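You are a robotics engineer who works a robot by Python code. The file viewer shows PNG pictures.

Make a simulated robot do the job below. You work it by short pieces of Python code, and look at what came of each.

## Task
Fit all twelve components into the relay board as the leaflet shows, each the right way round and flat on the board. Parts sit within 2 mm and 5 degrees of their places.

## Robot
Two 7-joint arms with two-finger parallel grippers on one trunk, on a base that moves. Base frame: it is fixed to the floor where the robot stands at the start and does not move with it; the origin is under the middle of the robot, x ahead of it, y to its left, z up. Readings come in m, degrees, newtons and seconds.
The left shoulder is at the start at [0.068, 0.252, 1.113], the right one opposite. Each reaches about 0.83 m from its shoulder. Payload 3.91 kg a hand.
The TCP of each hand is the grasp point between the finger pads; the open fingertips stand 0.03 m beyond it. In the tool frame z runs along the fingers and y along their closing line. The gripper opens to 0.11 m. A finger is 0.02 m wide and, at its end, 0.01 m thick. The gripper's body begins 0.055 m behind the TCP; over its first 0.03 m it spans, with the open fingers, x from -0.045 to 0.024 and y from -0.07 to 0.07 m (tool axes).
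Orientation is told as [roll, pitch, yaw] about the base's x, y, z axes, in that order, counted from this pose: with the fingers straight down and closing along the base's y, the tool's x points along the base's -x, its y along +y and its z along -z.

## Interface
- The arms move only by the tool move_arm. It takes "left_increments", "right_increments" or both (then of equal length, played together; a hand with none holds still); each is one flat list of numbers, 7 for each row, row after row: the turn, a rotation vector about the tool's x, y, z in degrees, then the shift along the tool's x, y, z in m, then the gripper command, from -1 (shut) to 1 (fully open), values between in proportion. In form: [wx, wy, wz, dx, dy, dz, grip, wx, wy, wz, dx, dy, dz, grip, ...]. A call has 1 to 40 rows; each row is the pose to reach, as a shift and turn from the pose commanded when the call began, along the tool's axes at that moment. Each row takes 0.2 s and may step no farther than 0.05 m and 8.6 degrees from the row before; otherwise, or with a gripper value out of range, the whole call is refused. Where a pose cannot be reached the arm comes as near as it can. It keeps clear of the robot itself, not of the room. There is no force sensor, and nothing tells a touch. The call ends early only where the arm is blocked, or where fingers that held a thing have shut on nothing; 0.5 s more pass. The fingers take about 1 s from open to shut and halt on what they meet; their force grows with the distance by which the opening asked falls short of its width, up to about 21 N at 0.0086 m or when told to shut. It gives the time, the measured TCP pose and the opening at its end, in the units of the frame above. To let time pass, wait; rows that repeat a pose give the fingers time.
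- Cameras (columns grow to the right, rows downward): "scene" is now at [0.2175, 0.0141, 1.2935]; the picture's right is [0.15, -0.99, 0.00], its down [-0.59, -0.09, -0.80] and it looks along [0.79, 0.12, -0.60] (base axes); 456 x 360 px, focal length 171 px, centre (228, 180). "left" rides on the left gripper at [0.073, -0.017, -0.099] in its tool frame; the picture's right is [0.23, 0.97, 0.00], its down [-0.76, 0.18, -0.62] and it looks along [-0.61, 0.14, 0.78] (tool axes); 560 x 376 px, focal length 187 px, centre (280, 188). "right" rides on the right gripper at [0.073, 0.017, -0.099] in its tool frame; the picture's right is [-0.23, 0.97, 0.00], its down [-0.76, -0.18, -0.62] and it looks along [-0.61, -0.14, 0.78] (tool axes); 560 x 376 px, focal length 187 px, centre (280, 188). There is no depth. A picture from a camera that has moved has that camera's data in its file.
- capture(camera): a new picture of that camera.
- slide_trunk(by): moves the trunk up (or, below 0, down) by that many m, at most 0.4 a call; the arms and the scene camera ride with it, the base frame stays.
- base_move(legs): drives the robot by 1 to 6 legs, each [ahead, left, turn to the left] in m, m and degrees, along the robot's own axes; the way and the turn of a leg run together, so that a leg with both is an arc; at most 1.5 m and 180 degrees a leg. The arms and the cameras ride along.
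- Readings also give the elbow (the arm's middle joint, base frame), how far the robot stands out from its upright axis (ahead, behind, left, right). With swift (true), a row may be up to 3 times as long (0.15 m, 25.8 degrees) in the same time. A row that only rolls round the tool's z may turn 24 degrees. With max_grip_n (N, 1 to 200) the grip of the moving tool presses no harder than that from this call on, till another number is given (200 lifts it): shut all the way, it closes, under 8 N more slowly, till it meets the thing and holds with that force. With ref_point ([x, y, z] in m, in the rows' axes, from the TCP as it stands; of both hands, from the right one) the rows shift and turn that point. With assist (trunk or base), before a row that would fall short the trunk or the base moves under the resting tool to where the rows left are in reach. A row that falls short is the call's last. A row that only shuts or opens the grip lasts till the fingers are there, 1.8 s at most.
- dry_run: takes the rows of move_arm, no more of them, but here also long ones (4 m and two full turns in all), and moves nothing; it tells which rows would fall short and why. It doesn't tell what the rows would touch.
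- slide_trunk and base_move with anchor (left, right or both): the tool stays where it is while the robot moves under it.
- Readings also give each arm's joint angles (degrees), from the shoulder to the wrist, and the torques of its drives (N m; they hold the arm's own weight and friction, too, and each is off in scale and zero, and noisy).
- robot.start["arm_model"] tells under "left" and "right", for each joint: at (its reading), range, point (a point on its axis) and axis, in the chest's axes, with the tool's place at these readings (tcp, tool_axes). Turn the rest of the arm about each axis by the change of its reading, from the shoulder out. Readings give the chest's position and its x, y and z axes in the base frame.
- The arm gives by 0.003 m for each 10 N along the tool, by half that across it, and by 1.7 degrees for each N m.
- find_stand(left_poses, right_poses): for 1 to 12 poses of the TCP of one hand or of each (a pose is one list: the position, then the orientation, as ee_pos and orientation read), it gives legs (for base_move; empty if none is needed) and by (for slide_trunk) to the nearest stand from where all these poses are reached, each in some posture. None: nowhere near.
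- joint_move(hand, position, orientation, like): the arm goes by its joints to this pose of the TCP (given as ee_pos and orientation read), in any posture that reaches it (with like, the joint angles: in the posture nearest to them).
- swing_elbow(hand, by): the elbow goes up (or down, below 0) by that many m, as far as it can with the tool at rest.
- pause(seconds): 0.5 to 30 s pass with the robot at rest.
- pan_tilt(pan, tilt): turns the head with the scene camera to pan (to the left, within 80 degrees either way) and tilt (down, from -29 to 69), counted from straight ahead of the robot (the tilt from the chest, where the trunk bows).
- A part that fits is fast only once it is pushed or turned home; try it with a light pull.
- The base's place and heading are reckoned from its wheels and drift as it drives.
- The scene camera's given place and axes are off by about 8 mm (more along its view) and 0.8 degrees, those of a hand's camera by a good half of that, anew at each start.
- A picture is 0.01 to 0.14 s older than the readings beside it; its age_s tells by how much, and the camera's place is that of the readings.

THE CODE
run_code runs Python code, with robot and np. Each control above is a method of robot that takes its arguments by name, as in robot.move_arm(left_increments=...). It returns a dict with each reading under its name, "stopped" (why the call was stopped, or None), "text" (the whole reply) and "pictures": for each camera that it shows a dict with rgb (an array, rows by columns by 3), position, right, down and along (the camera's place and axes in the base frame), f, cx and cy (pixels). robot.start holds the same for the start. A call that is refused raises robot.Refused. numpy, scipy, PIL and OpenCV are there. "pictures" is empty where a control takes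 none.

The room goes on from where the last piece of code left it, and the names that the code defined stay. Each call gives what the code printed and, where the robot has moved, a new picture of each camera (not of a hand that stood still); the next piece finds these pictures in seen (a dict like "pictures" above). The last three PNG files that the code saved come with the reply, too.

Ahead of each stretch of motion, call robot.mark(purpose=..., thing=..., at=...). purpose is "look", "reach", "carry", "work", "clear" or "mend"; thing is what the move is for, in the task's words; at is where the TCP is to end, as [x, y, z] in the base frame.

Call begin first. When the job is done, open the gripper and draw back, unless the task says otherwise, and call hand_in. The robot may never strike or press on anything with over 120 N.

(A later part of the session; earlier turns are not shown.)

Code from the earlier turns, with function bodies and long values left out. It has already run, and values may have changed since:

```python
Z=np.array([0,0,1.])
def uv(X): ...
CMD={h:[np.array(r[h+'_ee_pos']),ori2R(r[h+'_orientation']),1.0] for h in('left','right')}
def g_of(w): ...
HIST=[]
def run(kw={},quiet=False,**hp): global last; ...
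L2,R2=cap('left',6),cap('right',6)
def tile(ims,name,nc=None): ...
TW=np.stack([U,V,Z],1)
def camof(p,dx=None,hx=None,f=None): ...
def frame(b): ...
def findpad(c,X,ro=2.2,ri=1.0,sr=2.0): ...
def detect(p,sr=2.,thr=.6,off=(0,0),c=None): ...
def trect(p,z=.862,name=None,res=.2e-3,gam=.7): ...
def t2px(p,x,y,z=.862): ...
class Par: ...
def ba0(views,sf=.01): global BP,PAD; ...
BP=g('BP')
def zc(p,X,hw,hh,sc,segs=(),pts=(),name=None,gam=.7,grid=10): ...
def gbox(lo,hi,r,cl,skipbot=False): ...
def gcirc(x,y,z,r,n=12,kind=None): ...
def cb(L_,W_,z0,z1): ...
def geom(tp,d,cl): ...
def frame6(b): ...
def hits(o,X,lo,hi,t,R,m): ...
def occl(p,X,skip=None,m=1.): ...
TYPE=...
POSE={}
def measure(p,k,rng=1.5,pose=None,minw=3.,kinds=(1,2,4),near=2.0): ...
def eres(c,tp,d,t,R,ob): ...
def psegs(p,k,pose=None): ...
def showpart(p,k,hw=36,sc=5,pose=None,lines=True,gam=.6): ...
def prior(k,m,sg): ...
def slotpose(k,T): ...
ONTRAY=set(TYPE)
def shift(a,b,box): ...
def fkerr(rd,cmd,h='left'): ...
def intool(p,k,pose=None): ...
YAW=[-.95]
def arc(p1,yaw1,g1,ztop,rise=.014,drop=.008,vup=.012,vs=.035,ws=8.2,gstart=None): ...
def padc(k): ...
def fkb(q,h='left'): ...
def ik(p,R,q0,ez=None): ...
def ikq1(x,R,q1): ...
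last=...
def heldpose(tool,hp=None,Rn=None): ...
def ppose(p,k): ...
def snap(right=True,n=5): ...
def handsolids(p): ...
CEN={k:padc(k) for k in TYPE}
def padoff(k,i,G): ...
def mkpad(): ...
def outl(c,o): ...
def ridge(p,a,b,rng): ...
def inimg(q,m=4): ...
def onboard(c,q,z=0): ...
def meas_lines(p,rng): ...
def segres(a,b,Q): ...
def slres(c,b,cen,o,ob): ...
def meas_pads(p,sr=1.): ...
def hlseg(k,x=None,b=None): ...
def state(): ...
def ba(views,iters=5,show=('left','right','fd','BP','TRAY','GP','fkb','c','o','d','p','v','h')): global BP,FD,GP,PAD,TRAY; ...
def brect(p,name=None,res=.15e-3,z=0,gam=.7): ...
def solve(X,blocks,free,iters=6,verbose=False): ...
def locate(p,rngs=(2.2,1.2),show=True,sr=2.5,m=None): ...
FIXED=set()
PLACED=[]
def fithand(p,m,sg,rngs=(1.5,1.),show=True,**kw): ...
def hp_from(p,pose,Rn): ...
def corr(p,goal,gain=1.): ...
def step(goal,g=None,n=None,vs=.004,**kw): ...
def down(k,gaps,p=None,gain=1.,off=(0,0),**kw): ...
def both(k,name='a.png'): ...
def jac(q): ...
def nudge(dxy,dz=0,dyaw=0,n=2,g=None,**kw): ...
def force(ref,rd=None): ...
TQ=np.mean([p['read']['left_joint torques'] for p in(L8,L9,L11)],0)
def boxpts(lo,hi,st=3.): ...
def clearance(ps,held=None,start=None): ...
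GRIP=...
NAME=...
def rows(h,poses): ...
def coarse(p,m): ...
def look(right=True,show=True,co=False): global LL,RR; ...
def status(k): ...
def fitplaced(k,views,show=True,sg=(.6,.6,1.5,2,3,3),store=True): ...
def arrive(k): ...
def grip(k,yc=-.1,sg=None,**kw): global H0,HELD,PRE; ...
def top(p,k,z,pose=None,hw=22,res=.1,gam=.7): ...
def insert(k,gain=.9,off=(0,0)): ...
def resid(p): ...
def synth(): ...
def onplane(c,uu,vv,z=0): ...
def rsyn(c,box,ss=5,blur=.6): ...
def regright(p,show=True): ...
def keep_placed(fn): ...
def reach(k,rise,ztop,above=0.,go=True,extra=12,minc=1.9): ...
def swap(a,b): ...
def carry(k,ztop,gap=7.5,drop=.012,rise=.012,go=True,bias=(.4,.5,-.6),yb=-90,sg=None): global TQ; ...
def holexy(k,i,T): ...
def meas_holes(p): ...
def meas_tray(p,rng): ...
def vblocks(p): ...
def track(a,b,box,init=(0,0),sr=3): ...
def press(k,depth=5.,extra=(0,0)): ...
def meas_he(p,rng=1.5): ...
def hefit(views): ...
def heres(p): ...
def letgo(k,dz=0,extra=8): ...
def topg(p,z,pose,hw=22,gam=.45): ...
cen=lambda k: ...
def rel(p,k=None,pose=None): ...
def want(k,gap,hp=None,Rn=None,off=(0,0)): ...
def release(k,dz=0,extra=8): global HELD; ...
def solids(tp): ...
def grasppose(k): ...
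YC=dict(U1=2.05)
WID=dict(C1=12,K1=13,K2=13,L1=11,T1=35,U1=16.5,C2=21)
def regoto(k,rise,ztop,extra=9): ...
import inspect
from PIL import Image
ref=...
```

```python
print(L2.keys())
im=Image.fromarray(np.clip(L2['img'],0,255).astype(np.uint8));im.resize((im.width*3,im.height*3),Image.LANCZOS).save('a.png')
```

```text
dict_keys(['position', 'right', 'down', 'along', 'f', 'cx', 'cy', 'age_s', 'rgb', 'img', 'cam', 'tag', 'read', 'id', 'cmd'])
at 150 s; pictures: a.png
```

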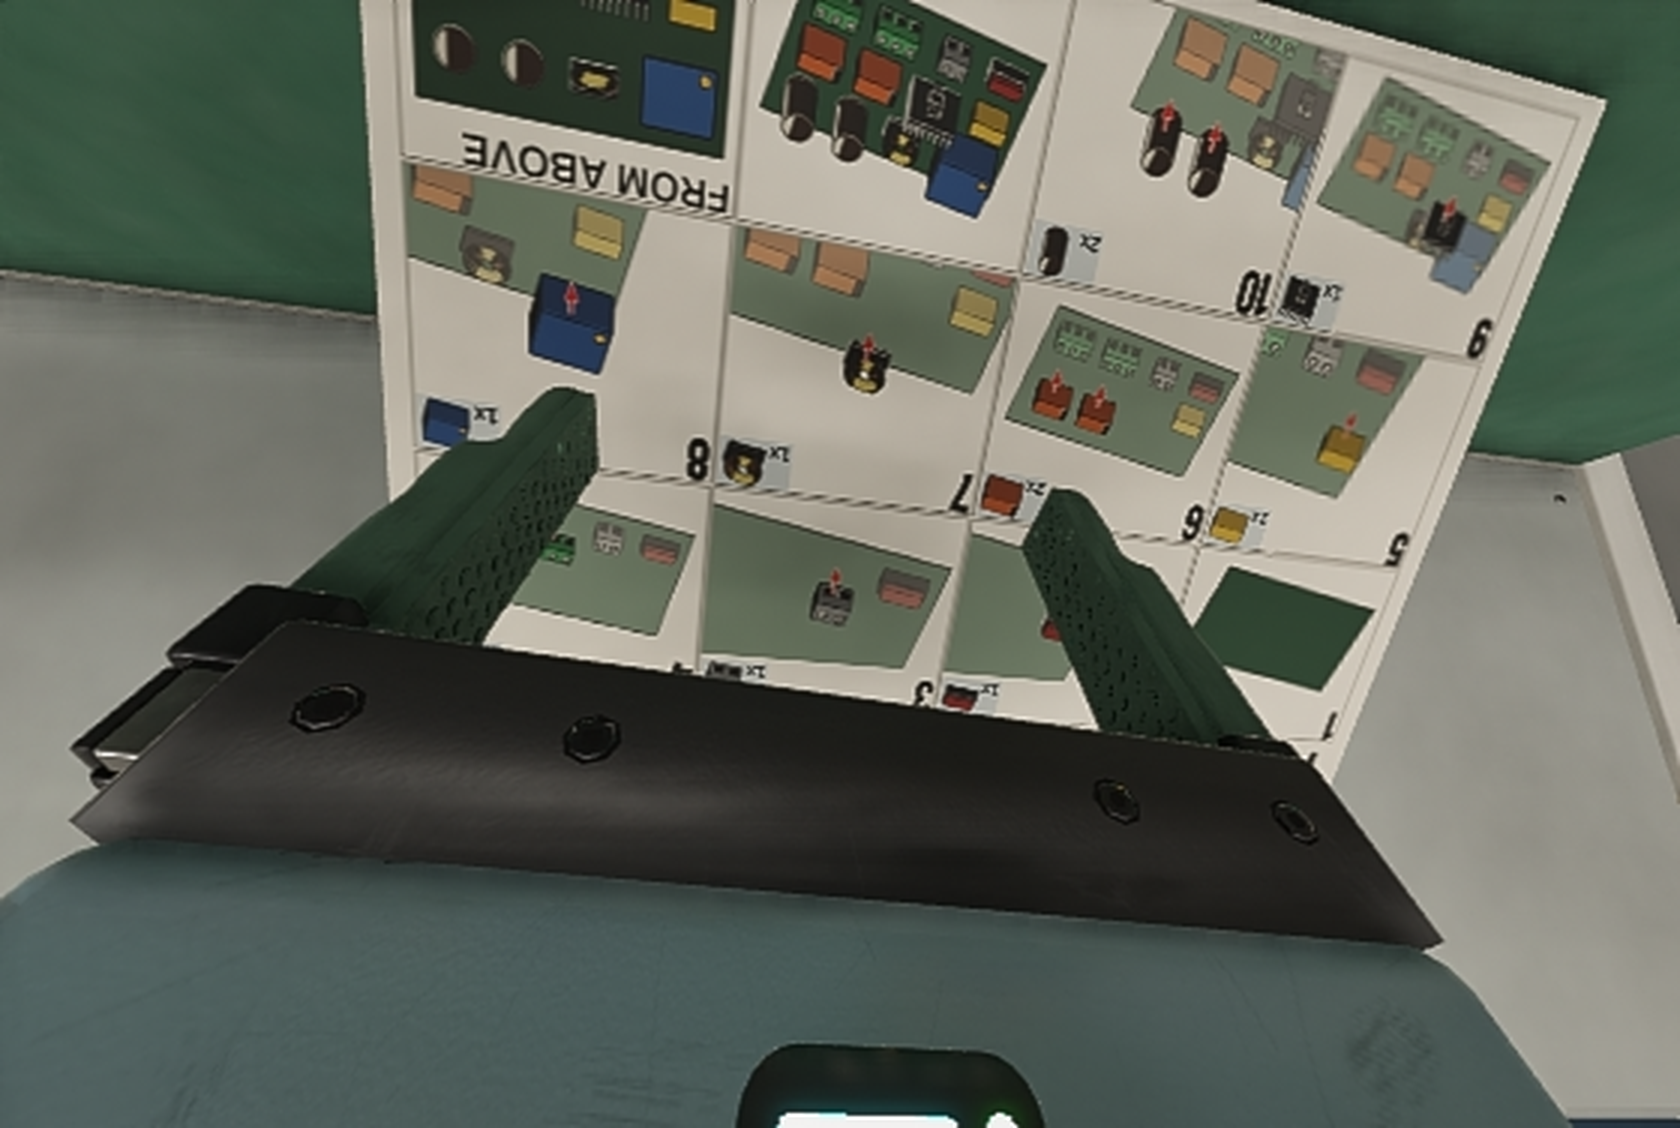

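```python
def regoto(k,rise,ztop,extra=9,hz=None,go=True):
    t,R=frame6(POSE[k]);hz=hz or GRIP[k][1]+1.5;y=BP[3]-90;t=t-R[:,1]*YC.get(k,-.15)*1e-3+Z*(hz+30)*1e-3
    ps=arc(t-TW@np.array([-.3,0,0])*1e-3,y,g_of((WID[k]+extra)*1e-3),ztop,rise=rise,drop=(max(solids(TYPE[k])[-1][1][2],25)-hz+3)*1e-3,vup=.014)
    ok=clearance(ps)>1.9;d=robot.dry_run(left_increments=rows('left',ps));print(len(ps),d['text'])
    if go and ok and 'every row is' in d['text']:
        robot.mark(purpose='reach',thing=NAME[k],at=[float(x) for x in t]);run(left=ps);YAW[0]=y;look(co=True)
        print('part in tool',(intool(LL,k)[0]*1e3).round(2));tile([showpart(LL,k,44,7,gam=.6),showpart(LL,k,44,7,gam=.6,lines=False)],'c.png');return True
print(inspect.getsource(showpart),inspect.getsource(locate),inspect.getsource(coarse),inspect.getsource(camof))
regoto('C1',.028,.960,extra=9,hz=10)
```

```text
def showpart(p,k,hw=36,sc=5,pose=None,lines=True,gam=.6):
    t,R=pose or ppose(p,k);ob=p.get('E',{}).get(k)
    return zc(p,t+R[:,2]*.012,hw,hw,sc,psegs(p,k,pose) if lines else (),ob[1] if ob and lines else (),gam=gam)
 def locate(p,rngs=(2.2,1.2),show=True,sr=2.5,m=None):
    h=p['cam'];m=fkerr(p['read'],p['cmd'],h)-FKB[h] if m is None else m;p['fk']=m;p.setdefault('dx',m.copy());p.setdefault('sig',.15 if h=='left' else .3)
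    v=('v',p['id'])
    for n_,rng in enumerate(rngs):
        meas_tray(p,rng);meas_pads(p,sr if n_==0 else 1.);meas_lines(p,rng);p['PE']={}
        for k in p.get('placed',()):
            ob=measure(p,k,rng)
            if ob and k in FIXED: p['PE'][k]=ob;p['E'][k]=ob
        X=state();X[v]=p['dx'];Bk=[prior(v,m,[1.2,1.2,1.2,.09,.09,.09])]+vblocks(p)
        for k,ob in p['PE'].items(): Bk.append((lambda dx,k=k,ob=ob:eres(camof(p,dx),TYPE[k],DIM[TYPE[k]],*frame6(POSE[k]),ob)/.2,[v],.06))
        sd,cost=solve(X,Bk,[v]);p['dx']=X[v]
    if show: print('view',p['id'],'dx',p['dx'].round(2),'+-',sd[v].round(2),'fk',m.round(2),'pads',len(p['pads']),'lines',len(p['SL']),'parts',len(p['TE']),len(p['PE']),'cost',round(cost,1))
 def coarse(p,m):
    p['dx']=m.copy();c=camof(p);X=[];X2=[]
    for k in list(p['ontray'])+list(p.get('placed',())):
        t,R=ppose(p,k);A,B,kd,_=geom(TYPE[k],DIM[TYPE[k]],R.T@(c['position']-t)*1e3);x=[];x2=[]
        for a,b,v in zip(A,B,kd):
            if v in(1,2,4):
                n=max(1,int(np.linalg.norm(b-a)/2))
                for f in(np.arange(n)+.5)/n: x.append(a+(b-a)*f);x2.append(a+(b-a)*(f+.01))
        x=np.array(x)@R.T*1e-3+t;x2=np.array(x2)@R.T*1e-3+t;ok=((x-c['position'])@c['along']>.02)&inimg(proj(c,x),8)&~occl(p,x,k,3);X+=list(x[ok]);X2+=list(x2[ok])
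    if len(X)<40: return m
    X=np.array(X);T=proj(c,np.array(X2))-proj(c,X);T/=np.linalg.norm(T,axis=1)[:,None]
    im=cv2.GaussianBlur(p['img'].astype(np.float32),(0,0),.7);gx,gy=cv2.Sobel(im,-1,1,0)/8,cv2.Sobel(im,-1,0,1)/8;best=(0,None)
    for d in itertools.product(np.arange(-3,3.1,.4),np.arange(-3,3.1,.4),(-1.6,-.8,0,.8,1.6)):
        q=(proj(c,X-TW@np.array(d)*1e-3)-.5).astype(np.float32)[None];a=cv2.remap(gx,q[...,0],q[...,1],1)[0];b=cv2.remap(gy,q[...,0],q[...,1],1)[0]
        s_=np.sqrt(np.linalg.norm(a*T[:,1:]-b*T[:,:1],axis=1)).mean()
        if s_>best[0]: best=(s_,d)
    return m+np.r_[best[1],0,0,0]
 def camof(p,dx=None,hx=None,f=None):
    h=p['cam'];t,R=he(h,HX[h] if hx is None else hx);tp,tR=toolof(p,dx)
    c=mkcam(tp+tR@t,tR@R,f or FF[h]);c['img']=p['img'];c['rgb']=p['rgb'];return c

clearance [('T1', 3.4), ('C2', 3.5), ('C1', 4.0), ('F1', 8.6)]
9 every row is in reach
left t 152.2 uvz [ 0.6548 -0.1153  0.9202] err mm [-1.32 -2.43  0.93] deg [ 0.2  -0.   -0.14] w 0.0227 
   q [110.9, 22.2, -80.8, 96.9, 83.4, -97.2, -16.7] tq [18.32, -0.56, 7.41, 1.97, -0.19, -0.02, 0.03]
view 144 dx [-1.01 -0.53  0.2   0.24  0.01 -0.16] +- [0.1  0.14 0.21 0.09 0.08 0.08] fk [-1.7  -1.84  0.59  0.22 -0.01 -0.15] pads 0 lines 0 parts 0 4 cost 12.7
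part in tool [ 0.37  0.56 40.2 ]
at 152 s; pictures: scene, right, left, c.png
```

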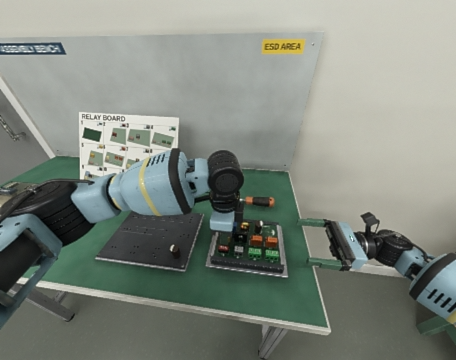

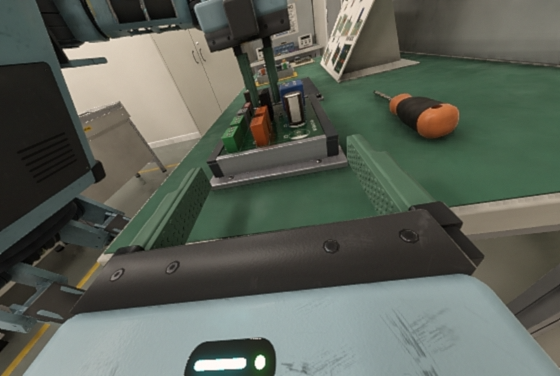

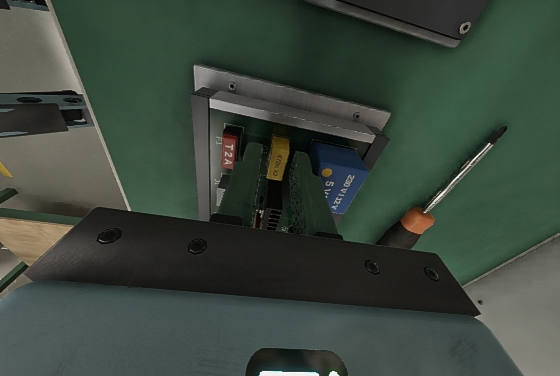

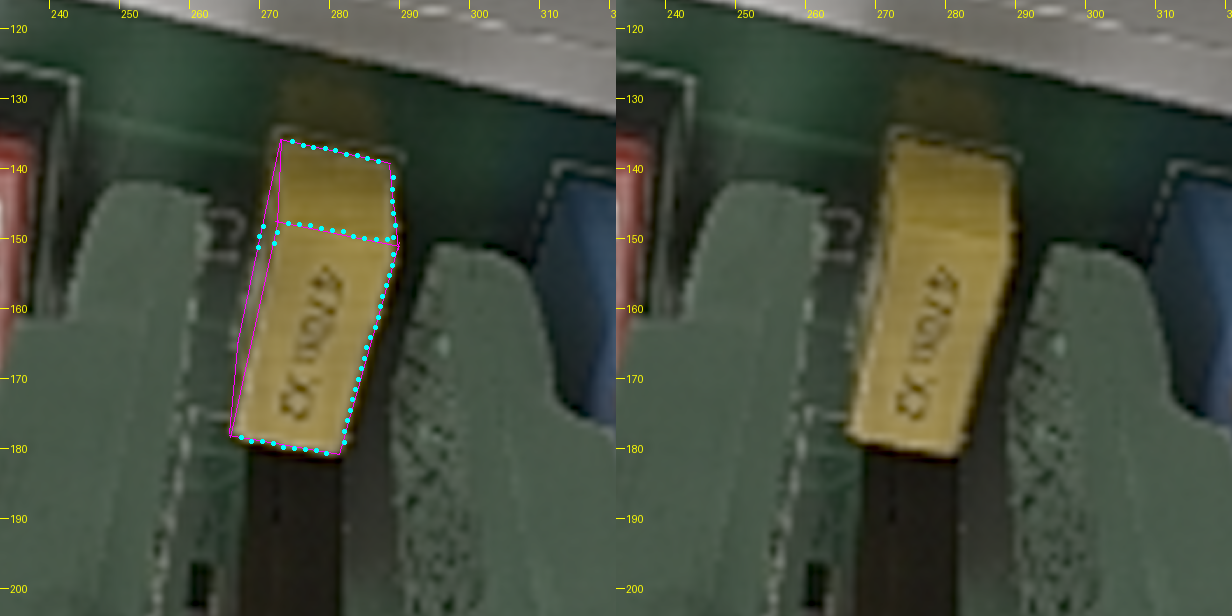

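```python
def gapof(k):
    FIXED.discard(k);look();FIXED.add(k)
    x=fitplaced(k,[LL],sg=(.15,.1,2,.5,.2,.2),store=False);print('   in tool',(intool(LL,k,frame6(x))[0]*1e3).round(2),'force',force(TQ).round(1));return LL
def repress(k,dy=0.,depth=9.):
    global TQ,V0
    TQ=np.array(last['left_joint torques']);V0=gapof(k)
    p0,Rc,_=CMD['left'];p0=p0+Rc[:,1]*dy*1e-3
    robot.mark(purpose='work',thing=NAME[k],at=[float(x) for x in p0])
    run(left=[(p0+Z*z*1e-3,Rc,-1.) for z in(0,-depth*.5,-depth,-depth,-depth*.45,0)],kw=dict(max_grip_n=200));return gapof(k)
V1=repress('C1')
tile([showpart(V0,'C1',60,5,gam=.6,lines=False),showpart(V1,'C1',60,5,gam=.6,lines=False)],'c.png')
```

```text
view 146 dx [-1.07 -0.52  0.26  0.24  0.01 -0.16] +- [0.12 0.15 0.23 0.09 0.09 0.08] fk [-1.7  -1.84  0.59  0.22 -0.01 -0.15] pads 0 lines 0 parts 0 3 cost 11.8
C1 placed [-0.16 -0.23  0.03  0.08 -0.03 -0.1 ] +- [0.09 0.08 0.24 0.19 0.19 0.37]
   in tool [ 0.37  0.52 40.23] force [-0. -0. -0.]
left t 154.2 uvz [ 0.6576 -0.1133  0.9205] err mm [ 1.49 -0.37  1.23] deg [ 0.2  -0.1  -0.04] w 0.0111 
   q [110.8, 22.0, -80.7, 96.6, 83.3, -97.3, -16.9] tq [17.89, -0.08, 7.51, 2.31, -0.18, -0.01, 0.02]
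view 148 dx [ 0.09 -0.65 -0.07  0.26 -0.01 -0.15] +- [0.11 0.13 0.18 0.09 0.08 0.08] fk [ 0.13 -1.42  0.56  0.24 -0.04 -0.14] pads 0 lines 0 parts 0 4 cost 11.1
C1 placed [-0.18 -0.03  0.22 -0.02  0.01 -0.21] +- [0.1  0.11 0.26 0.19 0.19 0.45]
   in tool [ 0.49 -0.47 39.71] force [ 0.2 -0.   0.1]
at 154 s; pictures: scene, right, left, c.png
```

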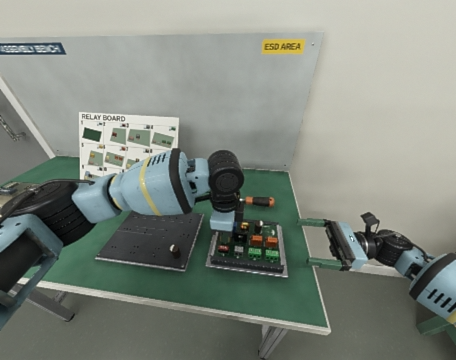

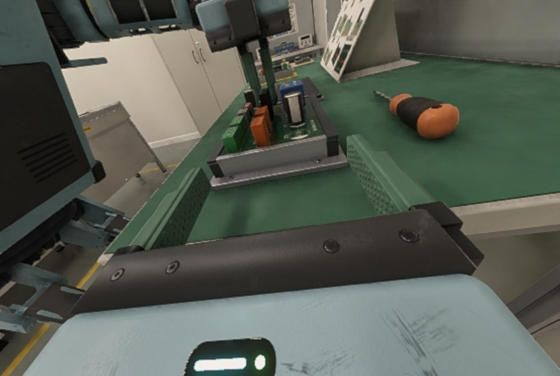

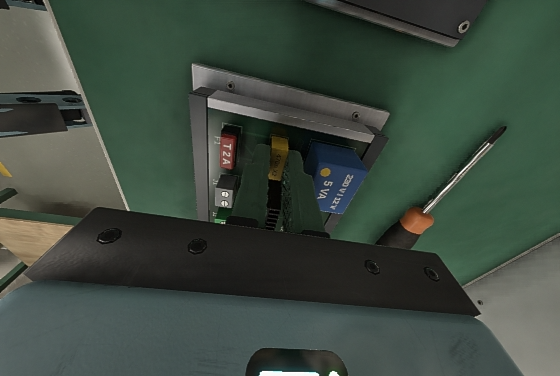

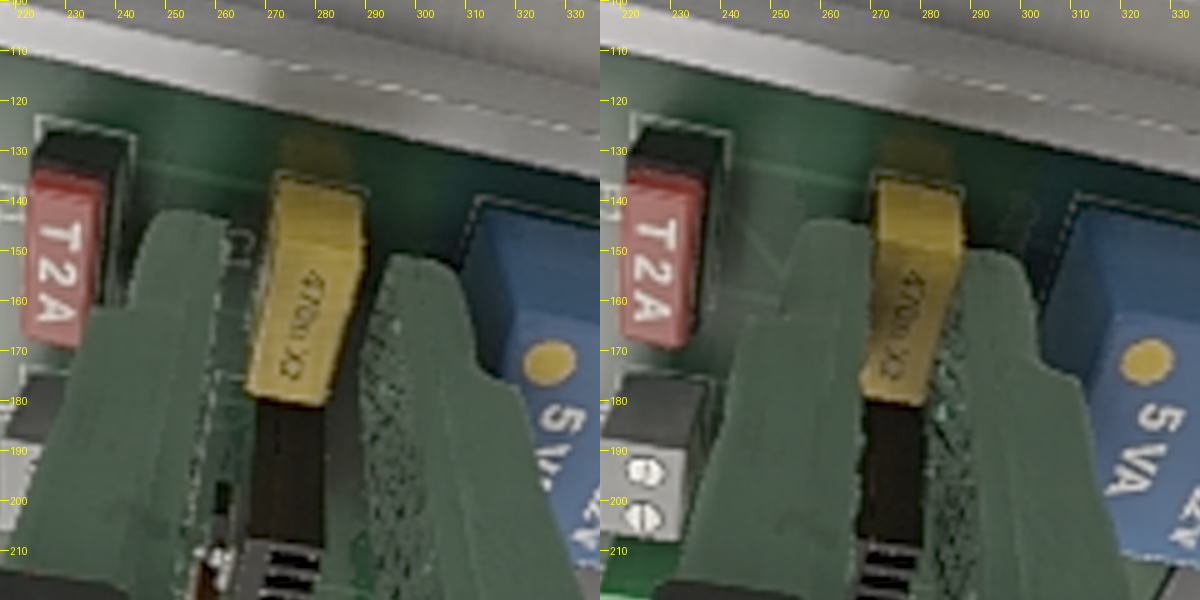

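```python
def pull(k,dz=1.8,n=None):
    p0,Rc,_=CMD['left'];run(left=[(p0+Z*dz*f*1e-3,Rc,-1.) for f in((0,1) if n else(1,))],kw=dict(max_grip_n=n) if n else {});return gapof(k)
V2=pull('C1',1.8,1.5)
print('part',track(V1,V2,(270,152,282,182)),'fuse',track(V1,V2,(220,132,238,170)),'T1',track(V1,V2,(318,165,340,200)))
tile([showpart(V1,'C1',45,7,gam=.6,lines=False),showpart(V2,'C1',45,7,gam=.6,lines=False)],'c.png')
```

```text
left t 154.9 uvz [ 0.6567 -0.1125  0.9208] err mm [ 0.64  0.37 -0.27] deg [ 0.2  -0.1  -0.24] w 0.0119 
   q [110.9, 22.2, -80.5, 96.8, 83.4, -97.4, -16.9] tq [18.26, 0.6, 7.11, 2.29, -0.21, -0.18, -0.06]
view 150 dx [-0.26 -0.49 -0.07  0.21 -0.06 -0.24] +- [0.11 0.13 0.19 0.09 0.08 0.08] fk [-0.38 -0.51 -0.06  0.19 -0.09 -0.23] pads 0 lines 0 parts 0 4 cost 10.3
C1 placed [-0.18 -0.12  1.62  0.02  0.03 -0.09] +- [0.1  0.11 0.27 0.2  0.19 0.45]
   in tool [ 0.36 -0.23 40.11] force [ 0.3 -1.1  0.2]
part (array([0., 0.]), 0.98) fuse (array([ 1. , -0.9]), 0.99) T1 (array([ 0. , -1.5]), 0.97)
at 155 s; pictures: scene, right, c.png
```

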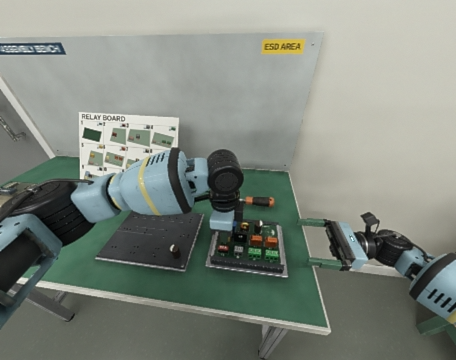

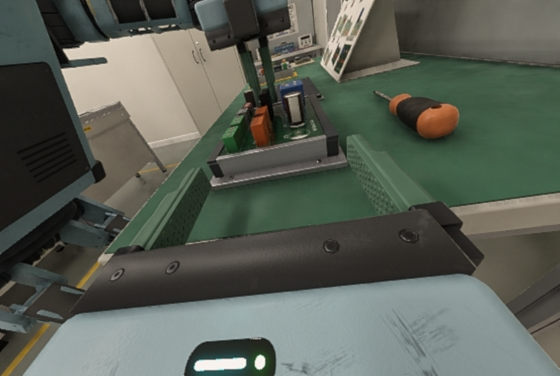

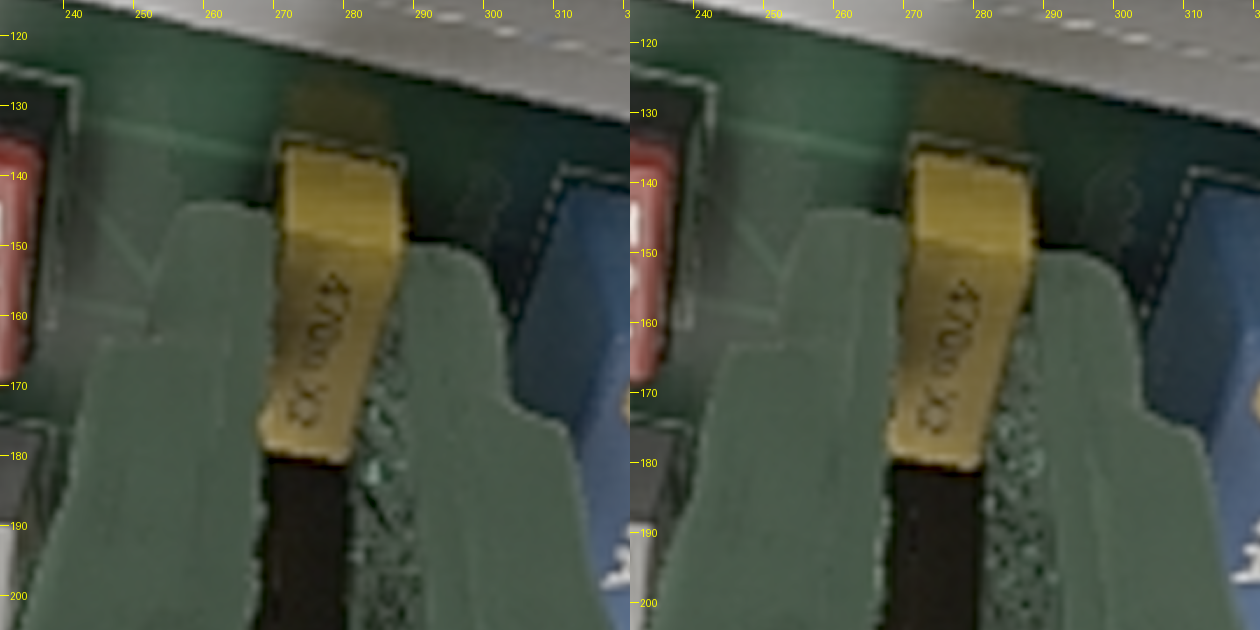

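```python
def reseat(k,dz,extra=8,over=1.5):
    p0,Rc,_=CMD['left'];p1=p0+Z*dz*1e-3
    robot.mark(purpose='clear',thing=NAME[k],at=[float(x) for x in p1])
    run(left=([(p1-Z*over*1e-3,Rc,-1.)] if over else [])+[(p1-Z*over*.5e-3,Rc,g_of((WID[k]+extra)*1e-3))],kw=dict(max_grip_n=200));return gapof(k)
V3=reseat('C1',-1.8)
x=fitplaced('C1',[LL],sg=(.6,.6,1,1,.3,.3),store=False)
if abs(x[2]-BP[2])<.7: regoto('K1',.026,.958,extra=9,hz=12)
```

```text
left t 155.6 uvz [ 0.6563 -0.1125  0.9192] err mm [0.23 0.37 0.68] deg [ 0.1  -0.1  -0.24] w 0.0197 
   q [110.7, 22.2, -80.6, 96.8, 83.1, -97.2, -16.9] tq [18.15, -0.44, 7.32, 2.17, -0.09, -0.06, -0.02]
view 152 dx [-0.23 -0.31 -0.23  0.15 -0.1  -0.21] +- [0.12 0.14 0.22 0.09 0.09 0.08] fk [-0.22 -0.78  0.21  0.13 -0.13 -0.22] pads 0 lines 0 parts 0 3 cost 9.4
C1 placed [-0.16 -0.18  0.05  0.03  0.01 -0.19] +- [0.09 0.08 0.23 0.19 0.19 0.36]
   in tool [ 0.21 -0.34 38.97] force [ 0.6 -0.1  0.1]
C1 placed [-0.24 -0.23  0.18  0.01  0.01 -0.31] +- [0.27 0.14 0.48 0.29 0.28 0.46]
clearance [('C1', 3.5), ('T1', 3.9), ('K1', 4.0), ('C2', 5.6)]
8 every row is in reach
left t 157.7 uvz [ 0.6551 -0.198   0.9226] err mm [ 0.32 -1.12  1.33] deg [ 0.2  -0.   -0.24] w 0.0223 
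   q [111.9, 8.6, -81.8, 86.0, 82.7, -96.8, -14.0] tq [18.58, -0.5, 7.25, 1.85, -0.18, -0.04, 0.01]
view 154 dx [-0.06 -0.33 -0.33  0.18  0.03 -0.19] +- [0.05 0.06 0.1  0.07 0.07 0.04] fk [-0.4  -0.83  0.14  0.2   0.01 -0.24] pads 0 lines 0 parts 0 9 cost 42.2
part in tool [ 0.19 -0.38 41.67]
at 158 s; pictures: scene, right, left, c.png
```

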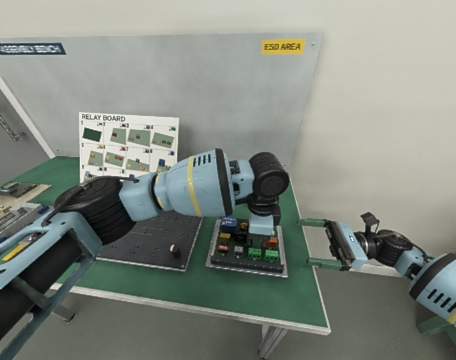

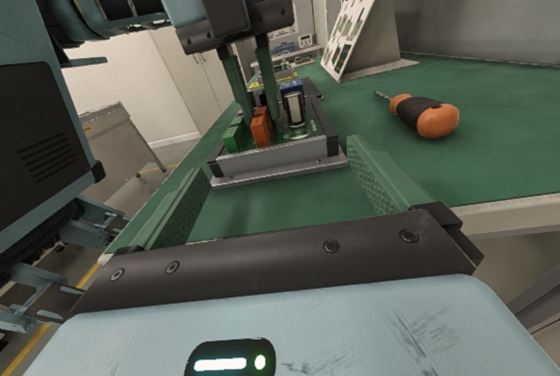

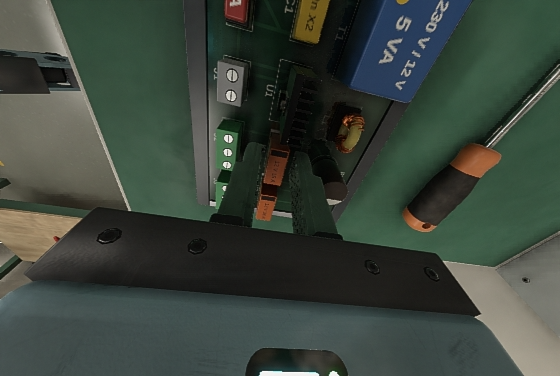

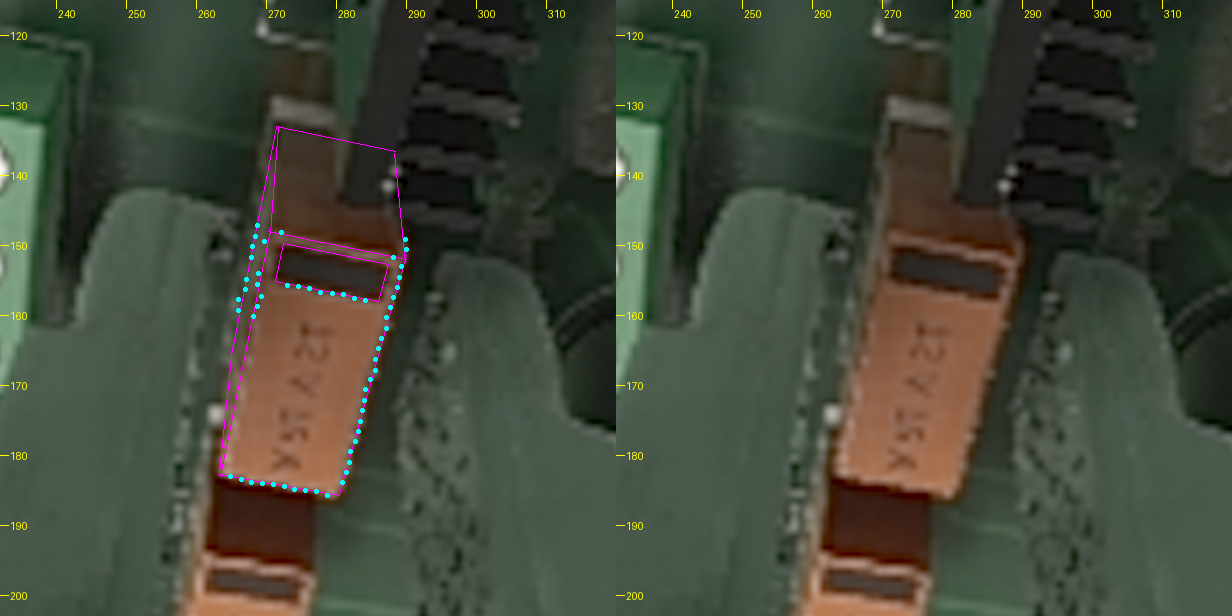

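```python
def repress(k,dy=0.,depth=9.,up=1.7):
    global TQ,V0
    TQ=np.array(last['left_joint torques']);V0=gapof(k)
    p0,Rc,_=CMD['left'];p0=p0+Rc[:,1]*dy*1e-3
    robot.mark(purpose='work',thing=NAME[k],at=[float(x) for x in p0])
    run(left=[(p0+Z*z*1e-3,Rc,-1.) for z in(0,-depth*.5,-depth,-depth,-depth*.45,0,up)]);return gapof(k)
V1=repress('K1',-.2)
print('part',track(V0,V1,(269,148,284,184)),'J2',track(V0,V1,(216,130,238,172)),'J1',track(V0,V1,(220,64,244,104)))
tile([showpart(V0,'K1',45,7,gam=.6,lines=False),showpart(V1,'K1',45,7,gam=.6,lines=False)],'c.png')
```

```text
view 156 dx [-0.08 -0.35 -0.35  0.18  0.02 -0.2 ] +- [0.06 0.06 0.1  0.07 0.07 0.04] fk [-0.4  -0.83  0.14  0.2   0.01 -0.24] pads 0 lines 0 parts 0 8 cost 41.0
K1 placed [-0.13 -0.13  0.14  0.07  0.02  0.3 ] +- [0.1  0.08 0.22 0.17 0.18 0.35]
   in tool [ 0.21 -0.4  41.51] force [-0. -0. -0.]
left t 159.6 uvz [ 0.6552 -0.1972  0.9236] err mm [ 0.63 -0.32  0.63] deg [ 0.2  -0.1  -0.24] w 0.012 
   q [112.0, 8.5, -81.5, 86.0, 82.7, -97.1, -14.0] tq [19.23, -1.13, 7.23, 1.92, -0.03, -0.19, -0.01]
view 158 dx [ 0.1  -0.31  0.4   0.16 -0.04 -0.15] +- [0.06 0.07 0.1  0.07 0.07 0.04] fk [ 0.16 -0.74  0.29  0.19 -0.08 -0.27] pads 0 lines 0 parts 0 8 cost 42.4
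K1 placed [-0.17  0.01 -2.13 -0.07 -0.04 -0.05] +- [0.1  0.13 0.48 0.19 0.2  0.46]
   in tool [ 0.2  -0.29 46.23] force [ 0.9 -0.5 -1. ]
part (array([0.4, 0.1]), 0.85) J2 (array([ 0.8, -1.7]), 0.94) J1 (array([ 0.8, -0.8]), 0.96)
at 160 s; pictures: scene, right, left, c.png
```

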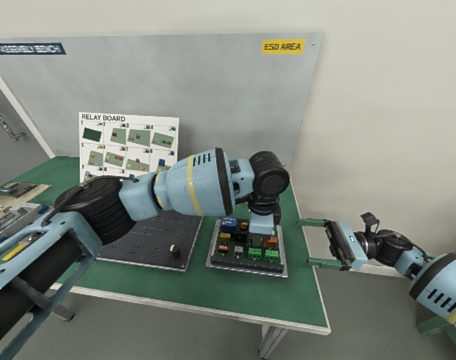

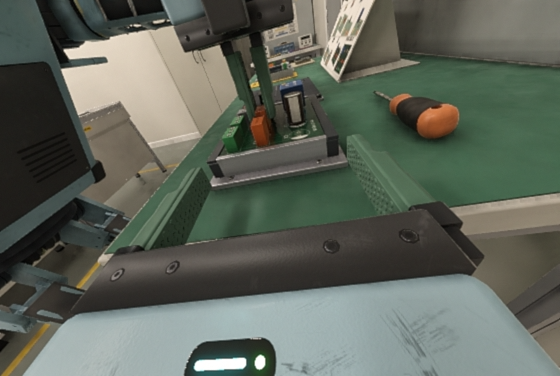

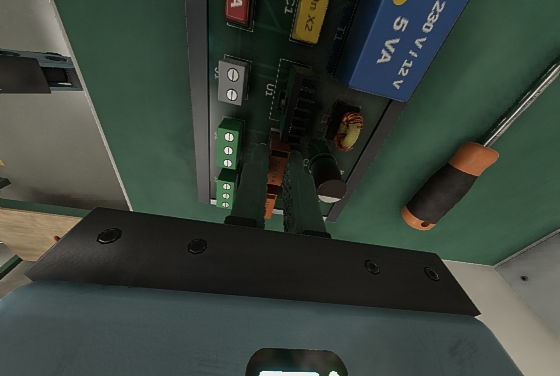

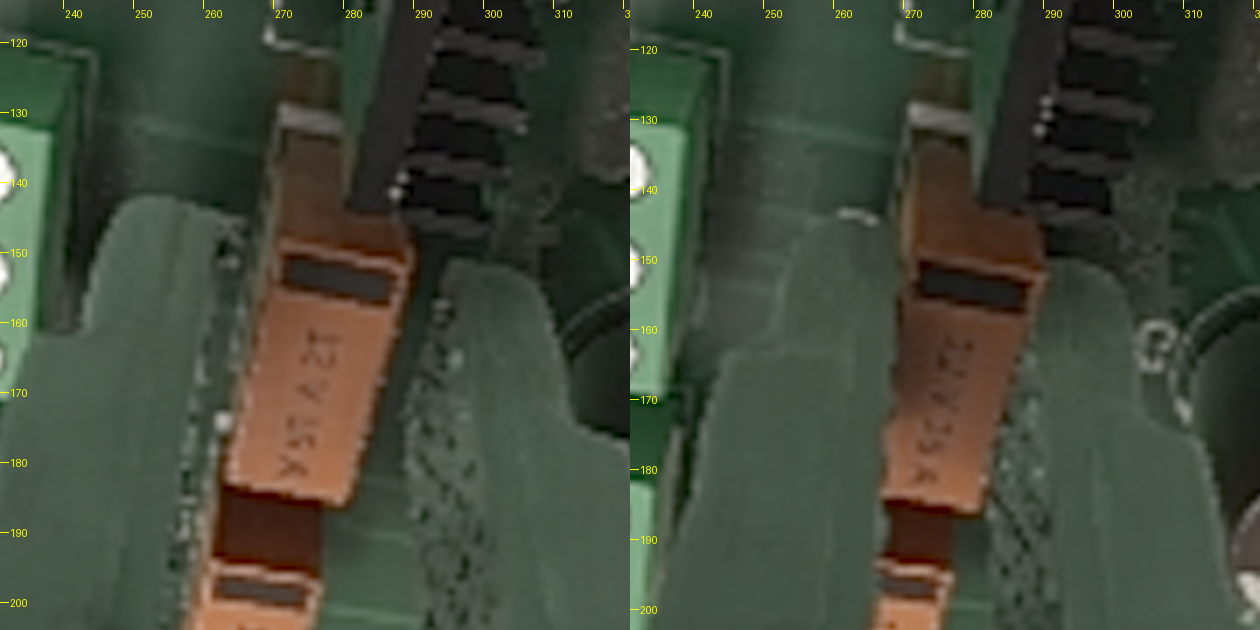

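```python
V3=reseat('K1',-2.2)
x=fitplaced('K1',[LL],sg=(.15,.1,2,.5,.2,.2),store=False)
print('part',track(V0,V3,(269,148,284,184)),'J2',track(V0,V3,(216,130,238,172)),'K2',track(V0,V3,(260,192,276,215)))
if abs(x[2]-BP[2])<.7: regoto('T1',.026,.960,extra=8,hz=17)
```

```text
left t 160.3 uvz [ 0.6549 -0.1975  0.9198] err mm [ 0.36 -0.56 -0.22] deg [ 0.2  -0.   -0.24] w 0.021 
   q [111.6, 8.5, -81.7, 86.0, 82.4, -96.9, -14.0] tq [19.4, -0.43, 7.38, 1.97, -0.11, -0.17, 0.02]
view 160 dx [-0.08 -0.54 -0.22  0.18  0.04 -0.2 ] +- [0.06 0.06 0.11 0.07 0.07 0.04] fk [-0.23 -0.85 -0.45  0.23  0.02 -0.27] pads 0 lines 0 parts 0 8 cost 42.0
K1 placed [-0.13 -0.11  0.44  0.02  0.07  0.18] +- [0.1  0.08 0.22 0.17 0.19 0.35]
   in tool [ 0.39 -0.17 40.1 ] force [ 0.5 -0.6 -1.3]
K1 placed [-0.13 -0.11  0.44  0.02  0.07  0.18] +- [0.1  0.08 0.22 0.17 0.19 0.35]
part (array([0.4, 1. ]), 0.97) J2 (array([0. , 0.5]), 0.96) K2 (array([0.3, 0.8]), 0.96)
clearance [('T1', 3.5), ('K1', 3.7), ('C1', 4.7), ('U1', 5.3)]
8 every row is in reach
left t 162.4 uvz [ 0.6995 -0.1183  0.9249] err mm [ 1.1   0.51 -1.38] deg [ 0.1  -0.2  -0.24] w 0.0426 
   q [112.4, 18.2, -80.3, 85.3, 83.1, -97.1, -24.4] tq [19.37, -0.74, 7.18, 1.69, -0.11, -0.06, -0.06]
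view 162 dx [ 0.47 -0.22 -0.54  0.09 -0.12 -0.26] +- [0.07 0.13 0.19 0.08 0.08 0.06] fk [ 0.39 -0.39 -0.81  0.09 -0.16 -0.27] pads 0 lines 0 parts 0 5 cost 19.0
part in tool [ 0.13 -1.02 46.45]
at 162 s; pictures: scene, right, left, c.png
```

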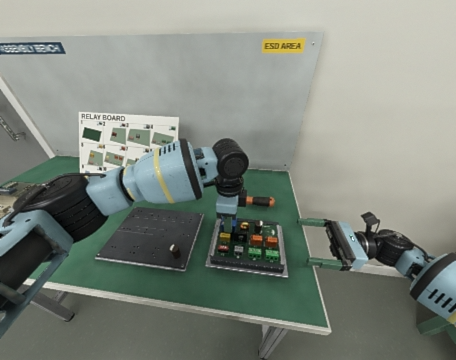

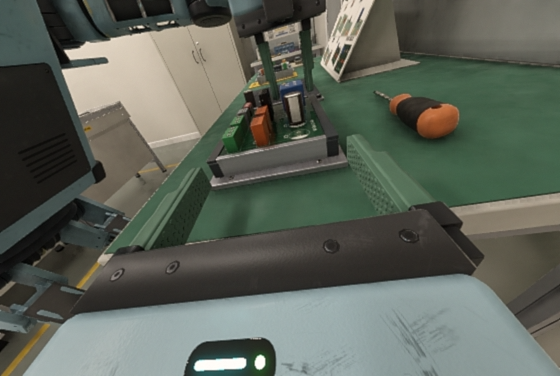

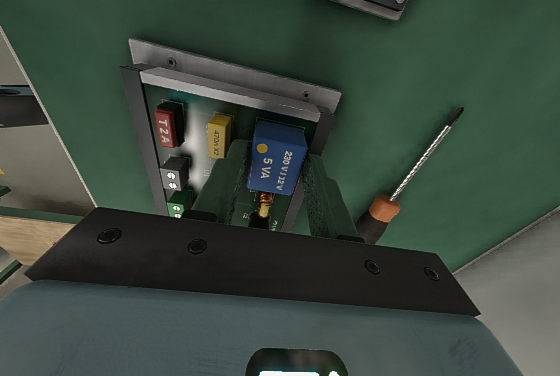

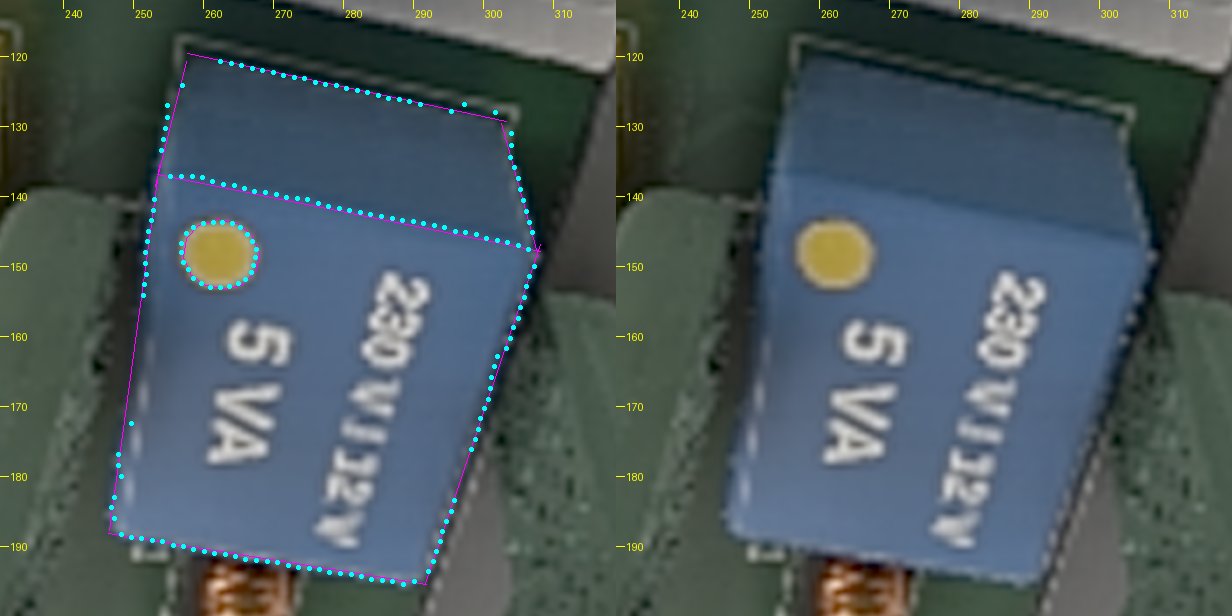

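```python
V1=repress('T1',-.5,up=1.2)
print('part',track(V0,V1,(256,142,295,190)),'C1',track(V0,V1,(208,114,228,150)),'F1',track(V0,V1,(154,106,180,146)))
tile([showpart(V0,'T1',45,7,gam=.6,lines=False),showpart(V1,'T1',45,7,gam=.6,lines=False)],'c.png')
```

```text
view 164 dx [ 0.53 -0.12 -0.25  0.09 -0.16 -0.27] +- [0.15 0.26 0.36 0.09 0.09 0.08] fk [ 0.39 -0.39 -0.81  0.09 -0.16 -0.27] pads 0 lines 0 parts 0 4 cost 10.5
T1 placed [-0.15  0.21  0.69  0.06 -0.34  0.16] +- [0.07 0.09 0.15 0.16 0.13 0.17]
   in tool [ 0.13 -1.08 46.06] force [-0. -0. -0.]
left t 164.3 uvz [ 0.6984 -0.1194  0.9257] err mm [ 0.5  -0.56 -1.78] deg [ 0.1  -0.1  -0.24] w 0.0346 
   q [112.3, 18.3, -80.1, 85.5, 83.0, -97.4, -24.2] tq [19.94, -0.28, 7.7, 2.48, -0.02, -0.17, -0.01]
view 166 dx [-0.01 -0.33 -1.16  0.15 -0.08 -0.18] +- [0.14 0.25 0.34 0.09 0.09 0.08] fk [ 0.3  -0.67 -1.75  0.15 -0.08 -0.2 ] pads 0 lines 0 parts 0 5 cost 13.0
T1 placed [-0.1   0.06  1.13  0.11 -0.22  0.01] +- [0.07 0.09 0.16 0.16 0.13 0.2 ]
   in tool [ 0.26 -0.13 45.92] force [ 1.  -0.4 -1.9]
part (array([1.4, 0.2]), 0.96) C1 (array([1.8, 0. ]), 0.98) F1 (array([ 1.3, -0.2]), 0.99)
at 164 s; pictures: scene, right, left, c.png
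```

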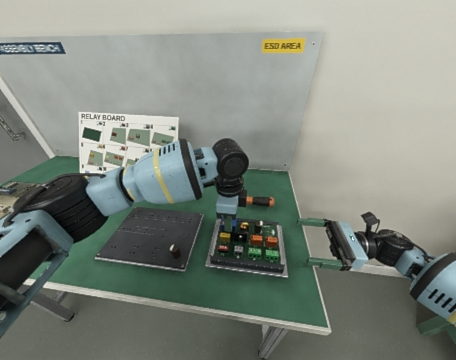

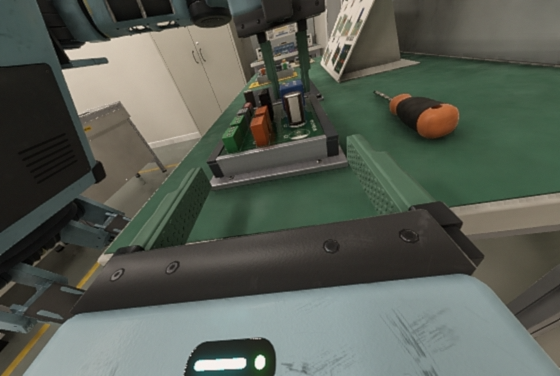

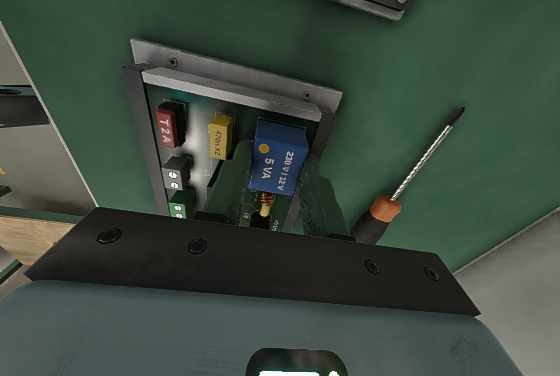

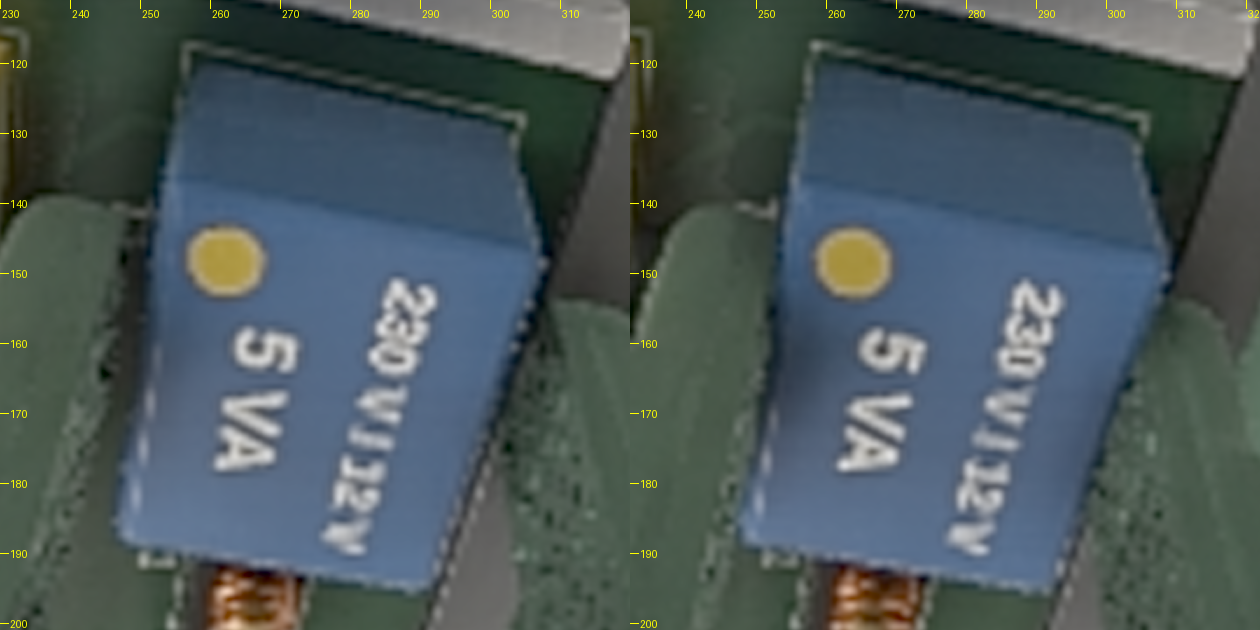

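```python
V2=pull('T1',1.3)
print('part',track(V0,V2,(256,142,295,190)),'C1',track(V0,V2,(208,114,228,150)),'F1',track(V0,V2,(154,106,180,146)))
tile([showpart(V0,'T1',45,7,gam=.6,lines=False),showpart(V2,'T1',45,7,gam=.6,lines=False)],'c.png')
```

```text
left t 164.9 uvz [ 0.6982 -0.118   0.9276] err mm [ 0.35  0.82 -1.18] deg [ 0.1  -0.1  -0.24] w 0.0346 
   q [112.4, 18.3, -79.9, 85.6, 83.1, -97.5, -24.2] tq [20.64, -0.41, 7.72, 2.07, -0.04, -0.16, -0.01]
view 168 dx [ 0.08 -0.25 -0.12  0.08 -0.11 -0.22] +- [0.14 0.25 0.34 0.09 0.09 0.07] fk [ 0.24 -0.27 -0.76  0.08 -0.11 -0.24] pads 0 lines 0 parts 0 5 cost 12.4
T1 placed [-0.04  0.15  2.89 -0.01 -0.11  0.07] +- [0.08 0.09 0.24 0.16 0.14 0.22]
   in tool [ 0.16 -0.16 46.49] force [ 0.6 -0.5 -2.4]
part (array([1.4, 0.2]), 0.96) C1 (array([ 2.3, -1.2]), 0.97) F1 (array([ 2.8, -1.3]), 0.99)
at 165 s; pictures: scene, right, c.png
```

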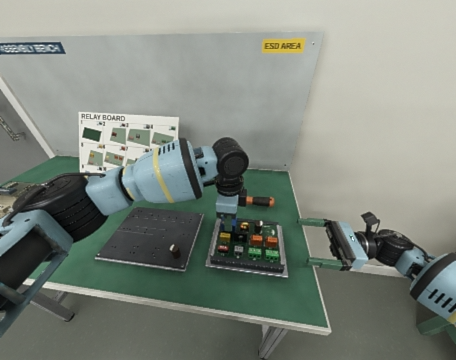

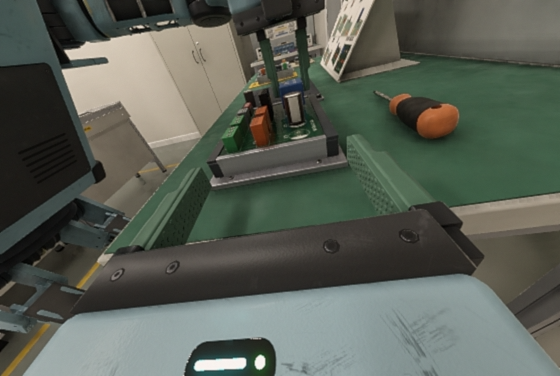

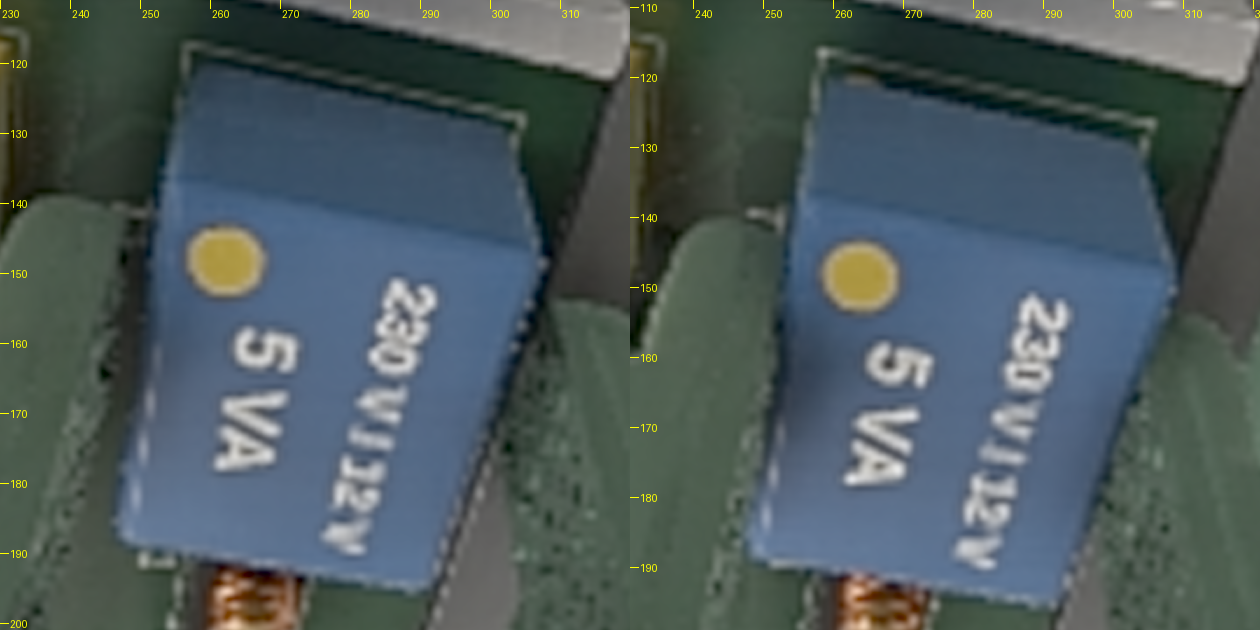

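```python
V3=reseat('T1',-2.7,over=2.)
print('part',track(V0,V3,(256,142,295,190)),'C1',track(V0,V3,(208,114,228,150)),'F1',track(V0,V3,(154,106,180,146)))
x=fitplaced('T1',[LL],sg=(.15,.1,2,.5,.2,.2),store=False)
tile([showpart(V0,'T1',45,7,gam=.6,lines=False),showpart(V3,'T1',45,7,gam=.6,lines=False)],'b.png')
if abs(x[2]-BP[2]-.5)<.6: regoto('U1',.018,.962,extra=8,hz=14)
```

```text
left t 165.7 uvz [ 0.6993 -0.1186  0.924 ] err mm [ 1.43  0.23 -1.08] deg [ 0.1  -0.2  -0.24] w 0.0428 
   q [112.1, 18.4, -80.1, 85.7, 82.8, -97.3, -24.2] tq [19.59, -0.54, 7.46, 1.96, -0.1, -0.09, -0.02]
view 170 dx [ 0.06  0.71  0.14  0.14 -0.16 -0.24] +- [0.16 0.27 0.37 0.09 0.09 0.08] fk [ 0.4   0.03 -0.6   0.14 -0.16 -0.24] pads 0 lines 0 parts 0 4 cost 10.3
T1 placed [-0.16  0.17  0.99  0.1  -0.34 -0.03] +- [0.07 0.09 0.15 0.16 0.13 0.19]
   in tool [-0.72 -0.13 44.95] force [ 0.2 -0.1 -0.8]
part (array([1.1, 2.1]), 0.98) C1 (array([1.2, 2. ]), 0.98) F1 (array([0.7, 2. ]), 0.99)
T1 placed [-0.16  0.17  0.99  0.1  -0.34 -0.03] +- [0.07 0.09 0.15 0.16 0.13 0.19]
clearance [('U1', 3.5), ('T1', 3.7), ('C1', 4.2), ('J1', 6.7)]
7 every row is in reach
left t 167.5 uvz [ 0.657  -0.1554  0.9228] err mm [ 0.55 -0.23 -0.47] deg [-0.01 -0.4   0.06] w 0.0247 
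   q [111.7, 15.6, -80.8, 92.1, 83.1, -97.4, -14.6] tq [18.52, -0.29, 7.15, 2.49, -0.14, -0.04, 0.0]
view 172 dx [-0.5   0.27  0.01  0.01 -0.26  0.19] +- [0.07 0.07 0.12 0.08 0.08 0.05] fk [-0.55 -0.25 -0.17  0.01 -0.31  0.11] pads 0 lines 0 parts 0 6 cost 30.7
part in tool [-0.29  2.05 44.02]
at 168 s; pictures: scene, right, left, b.png, c.png
```

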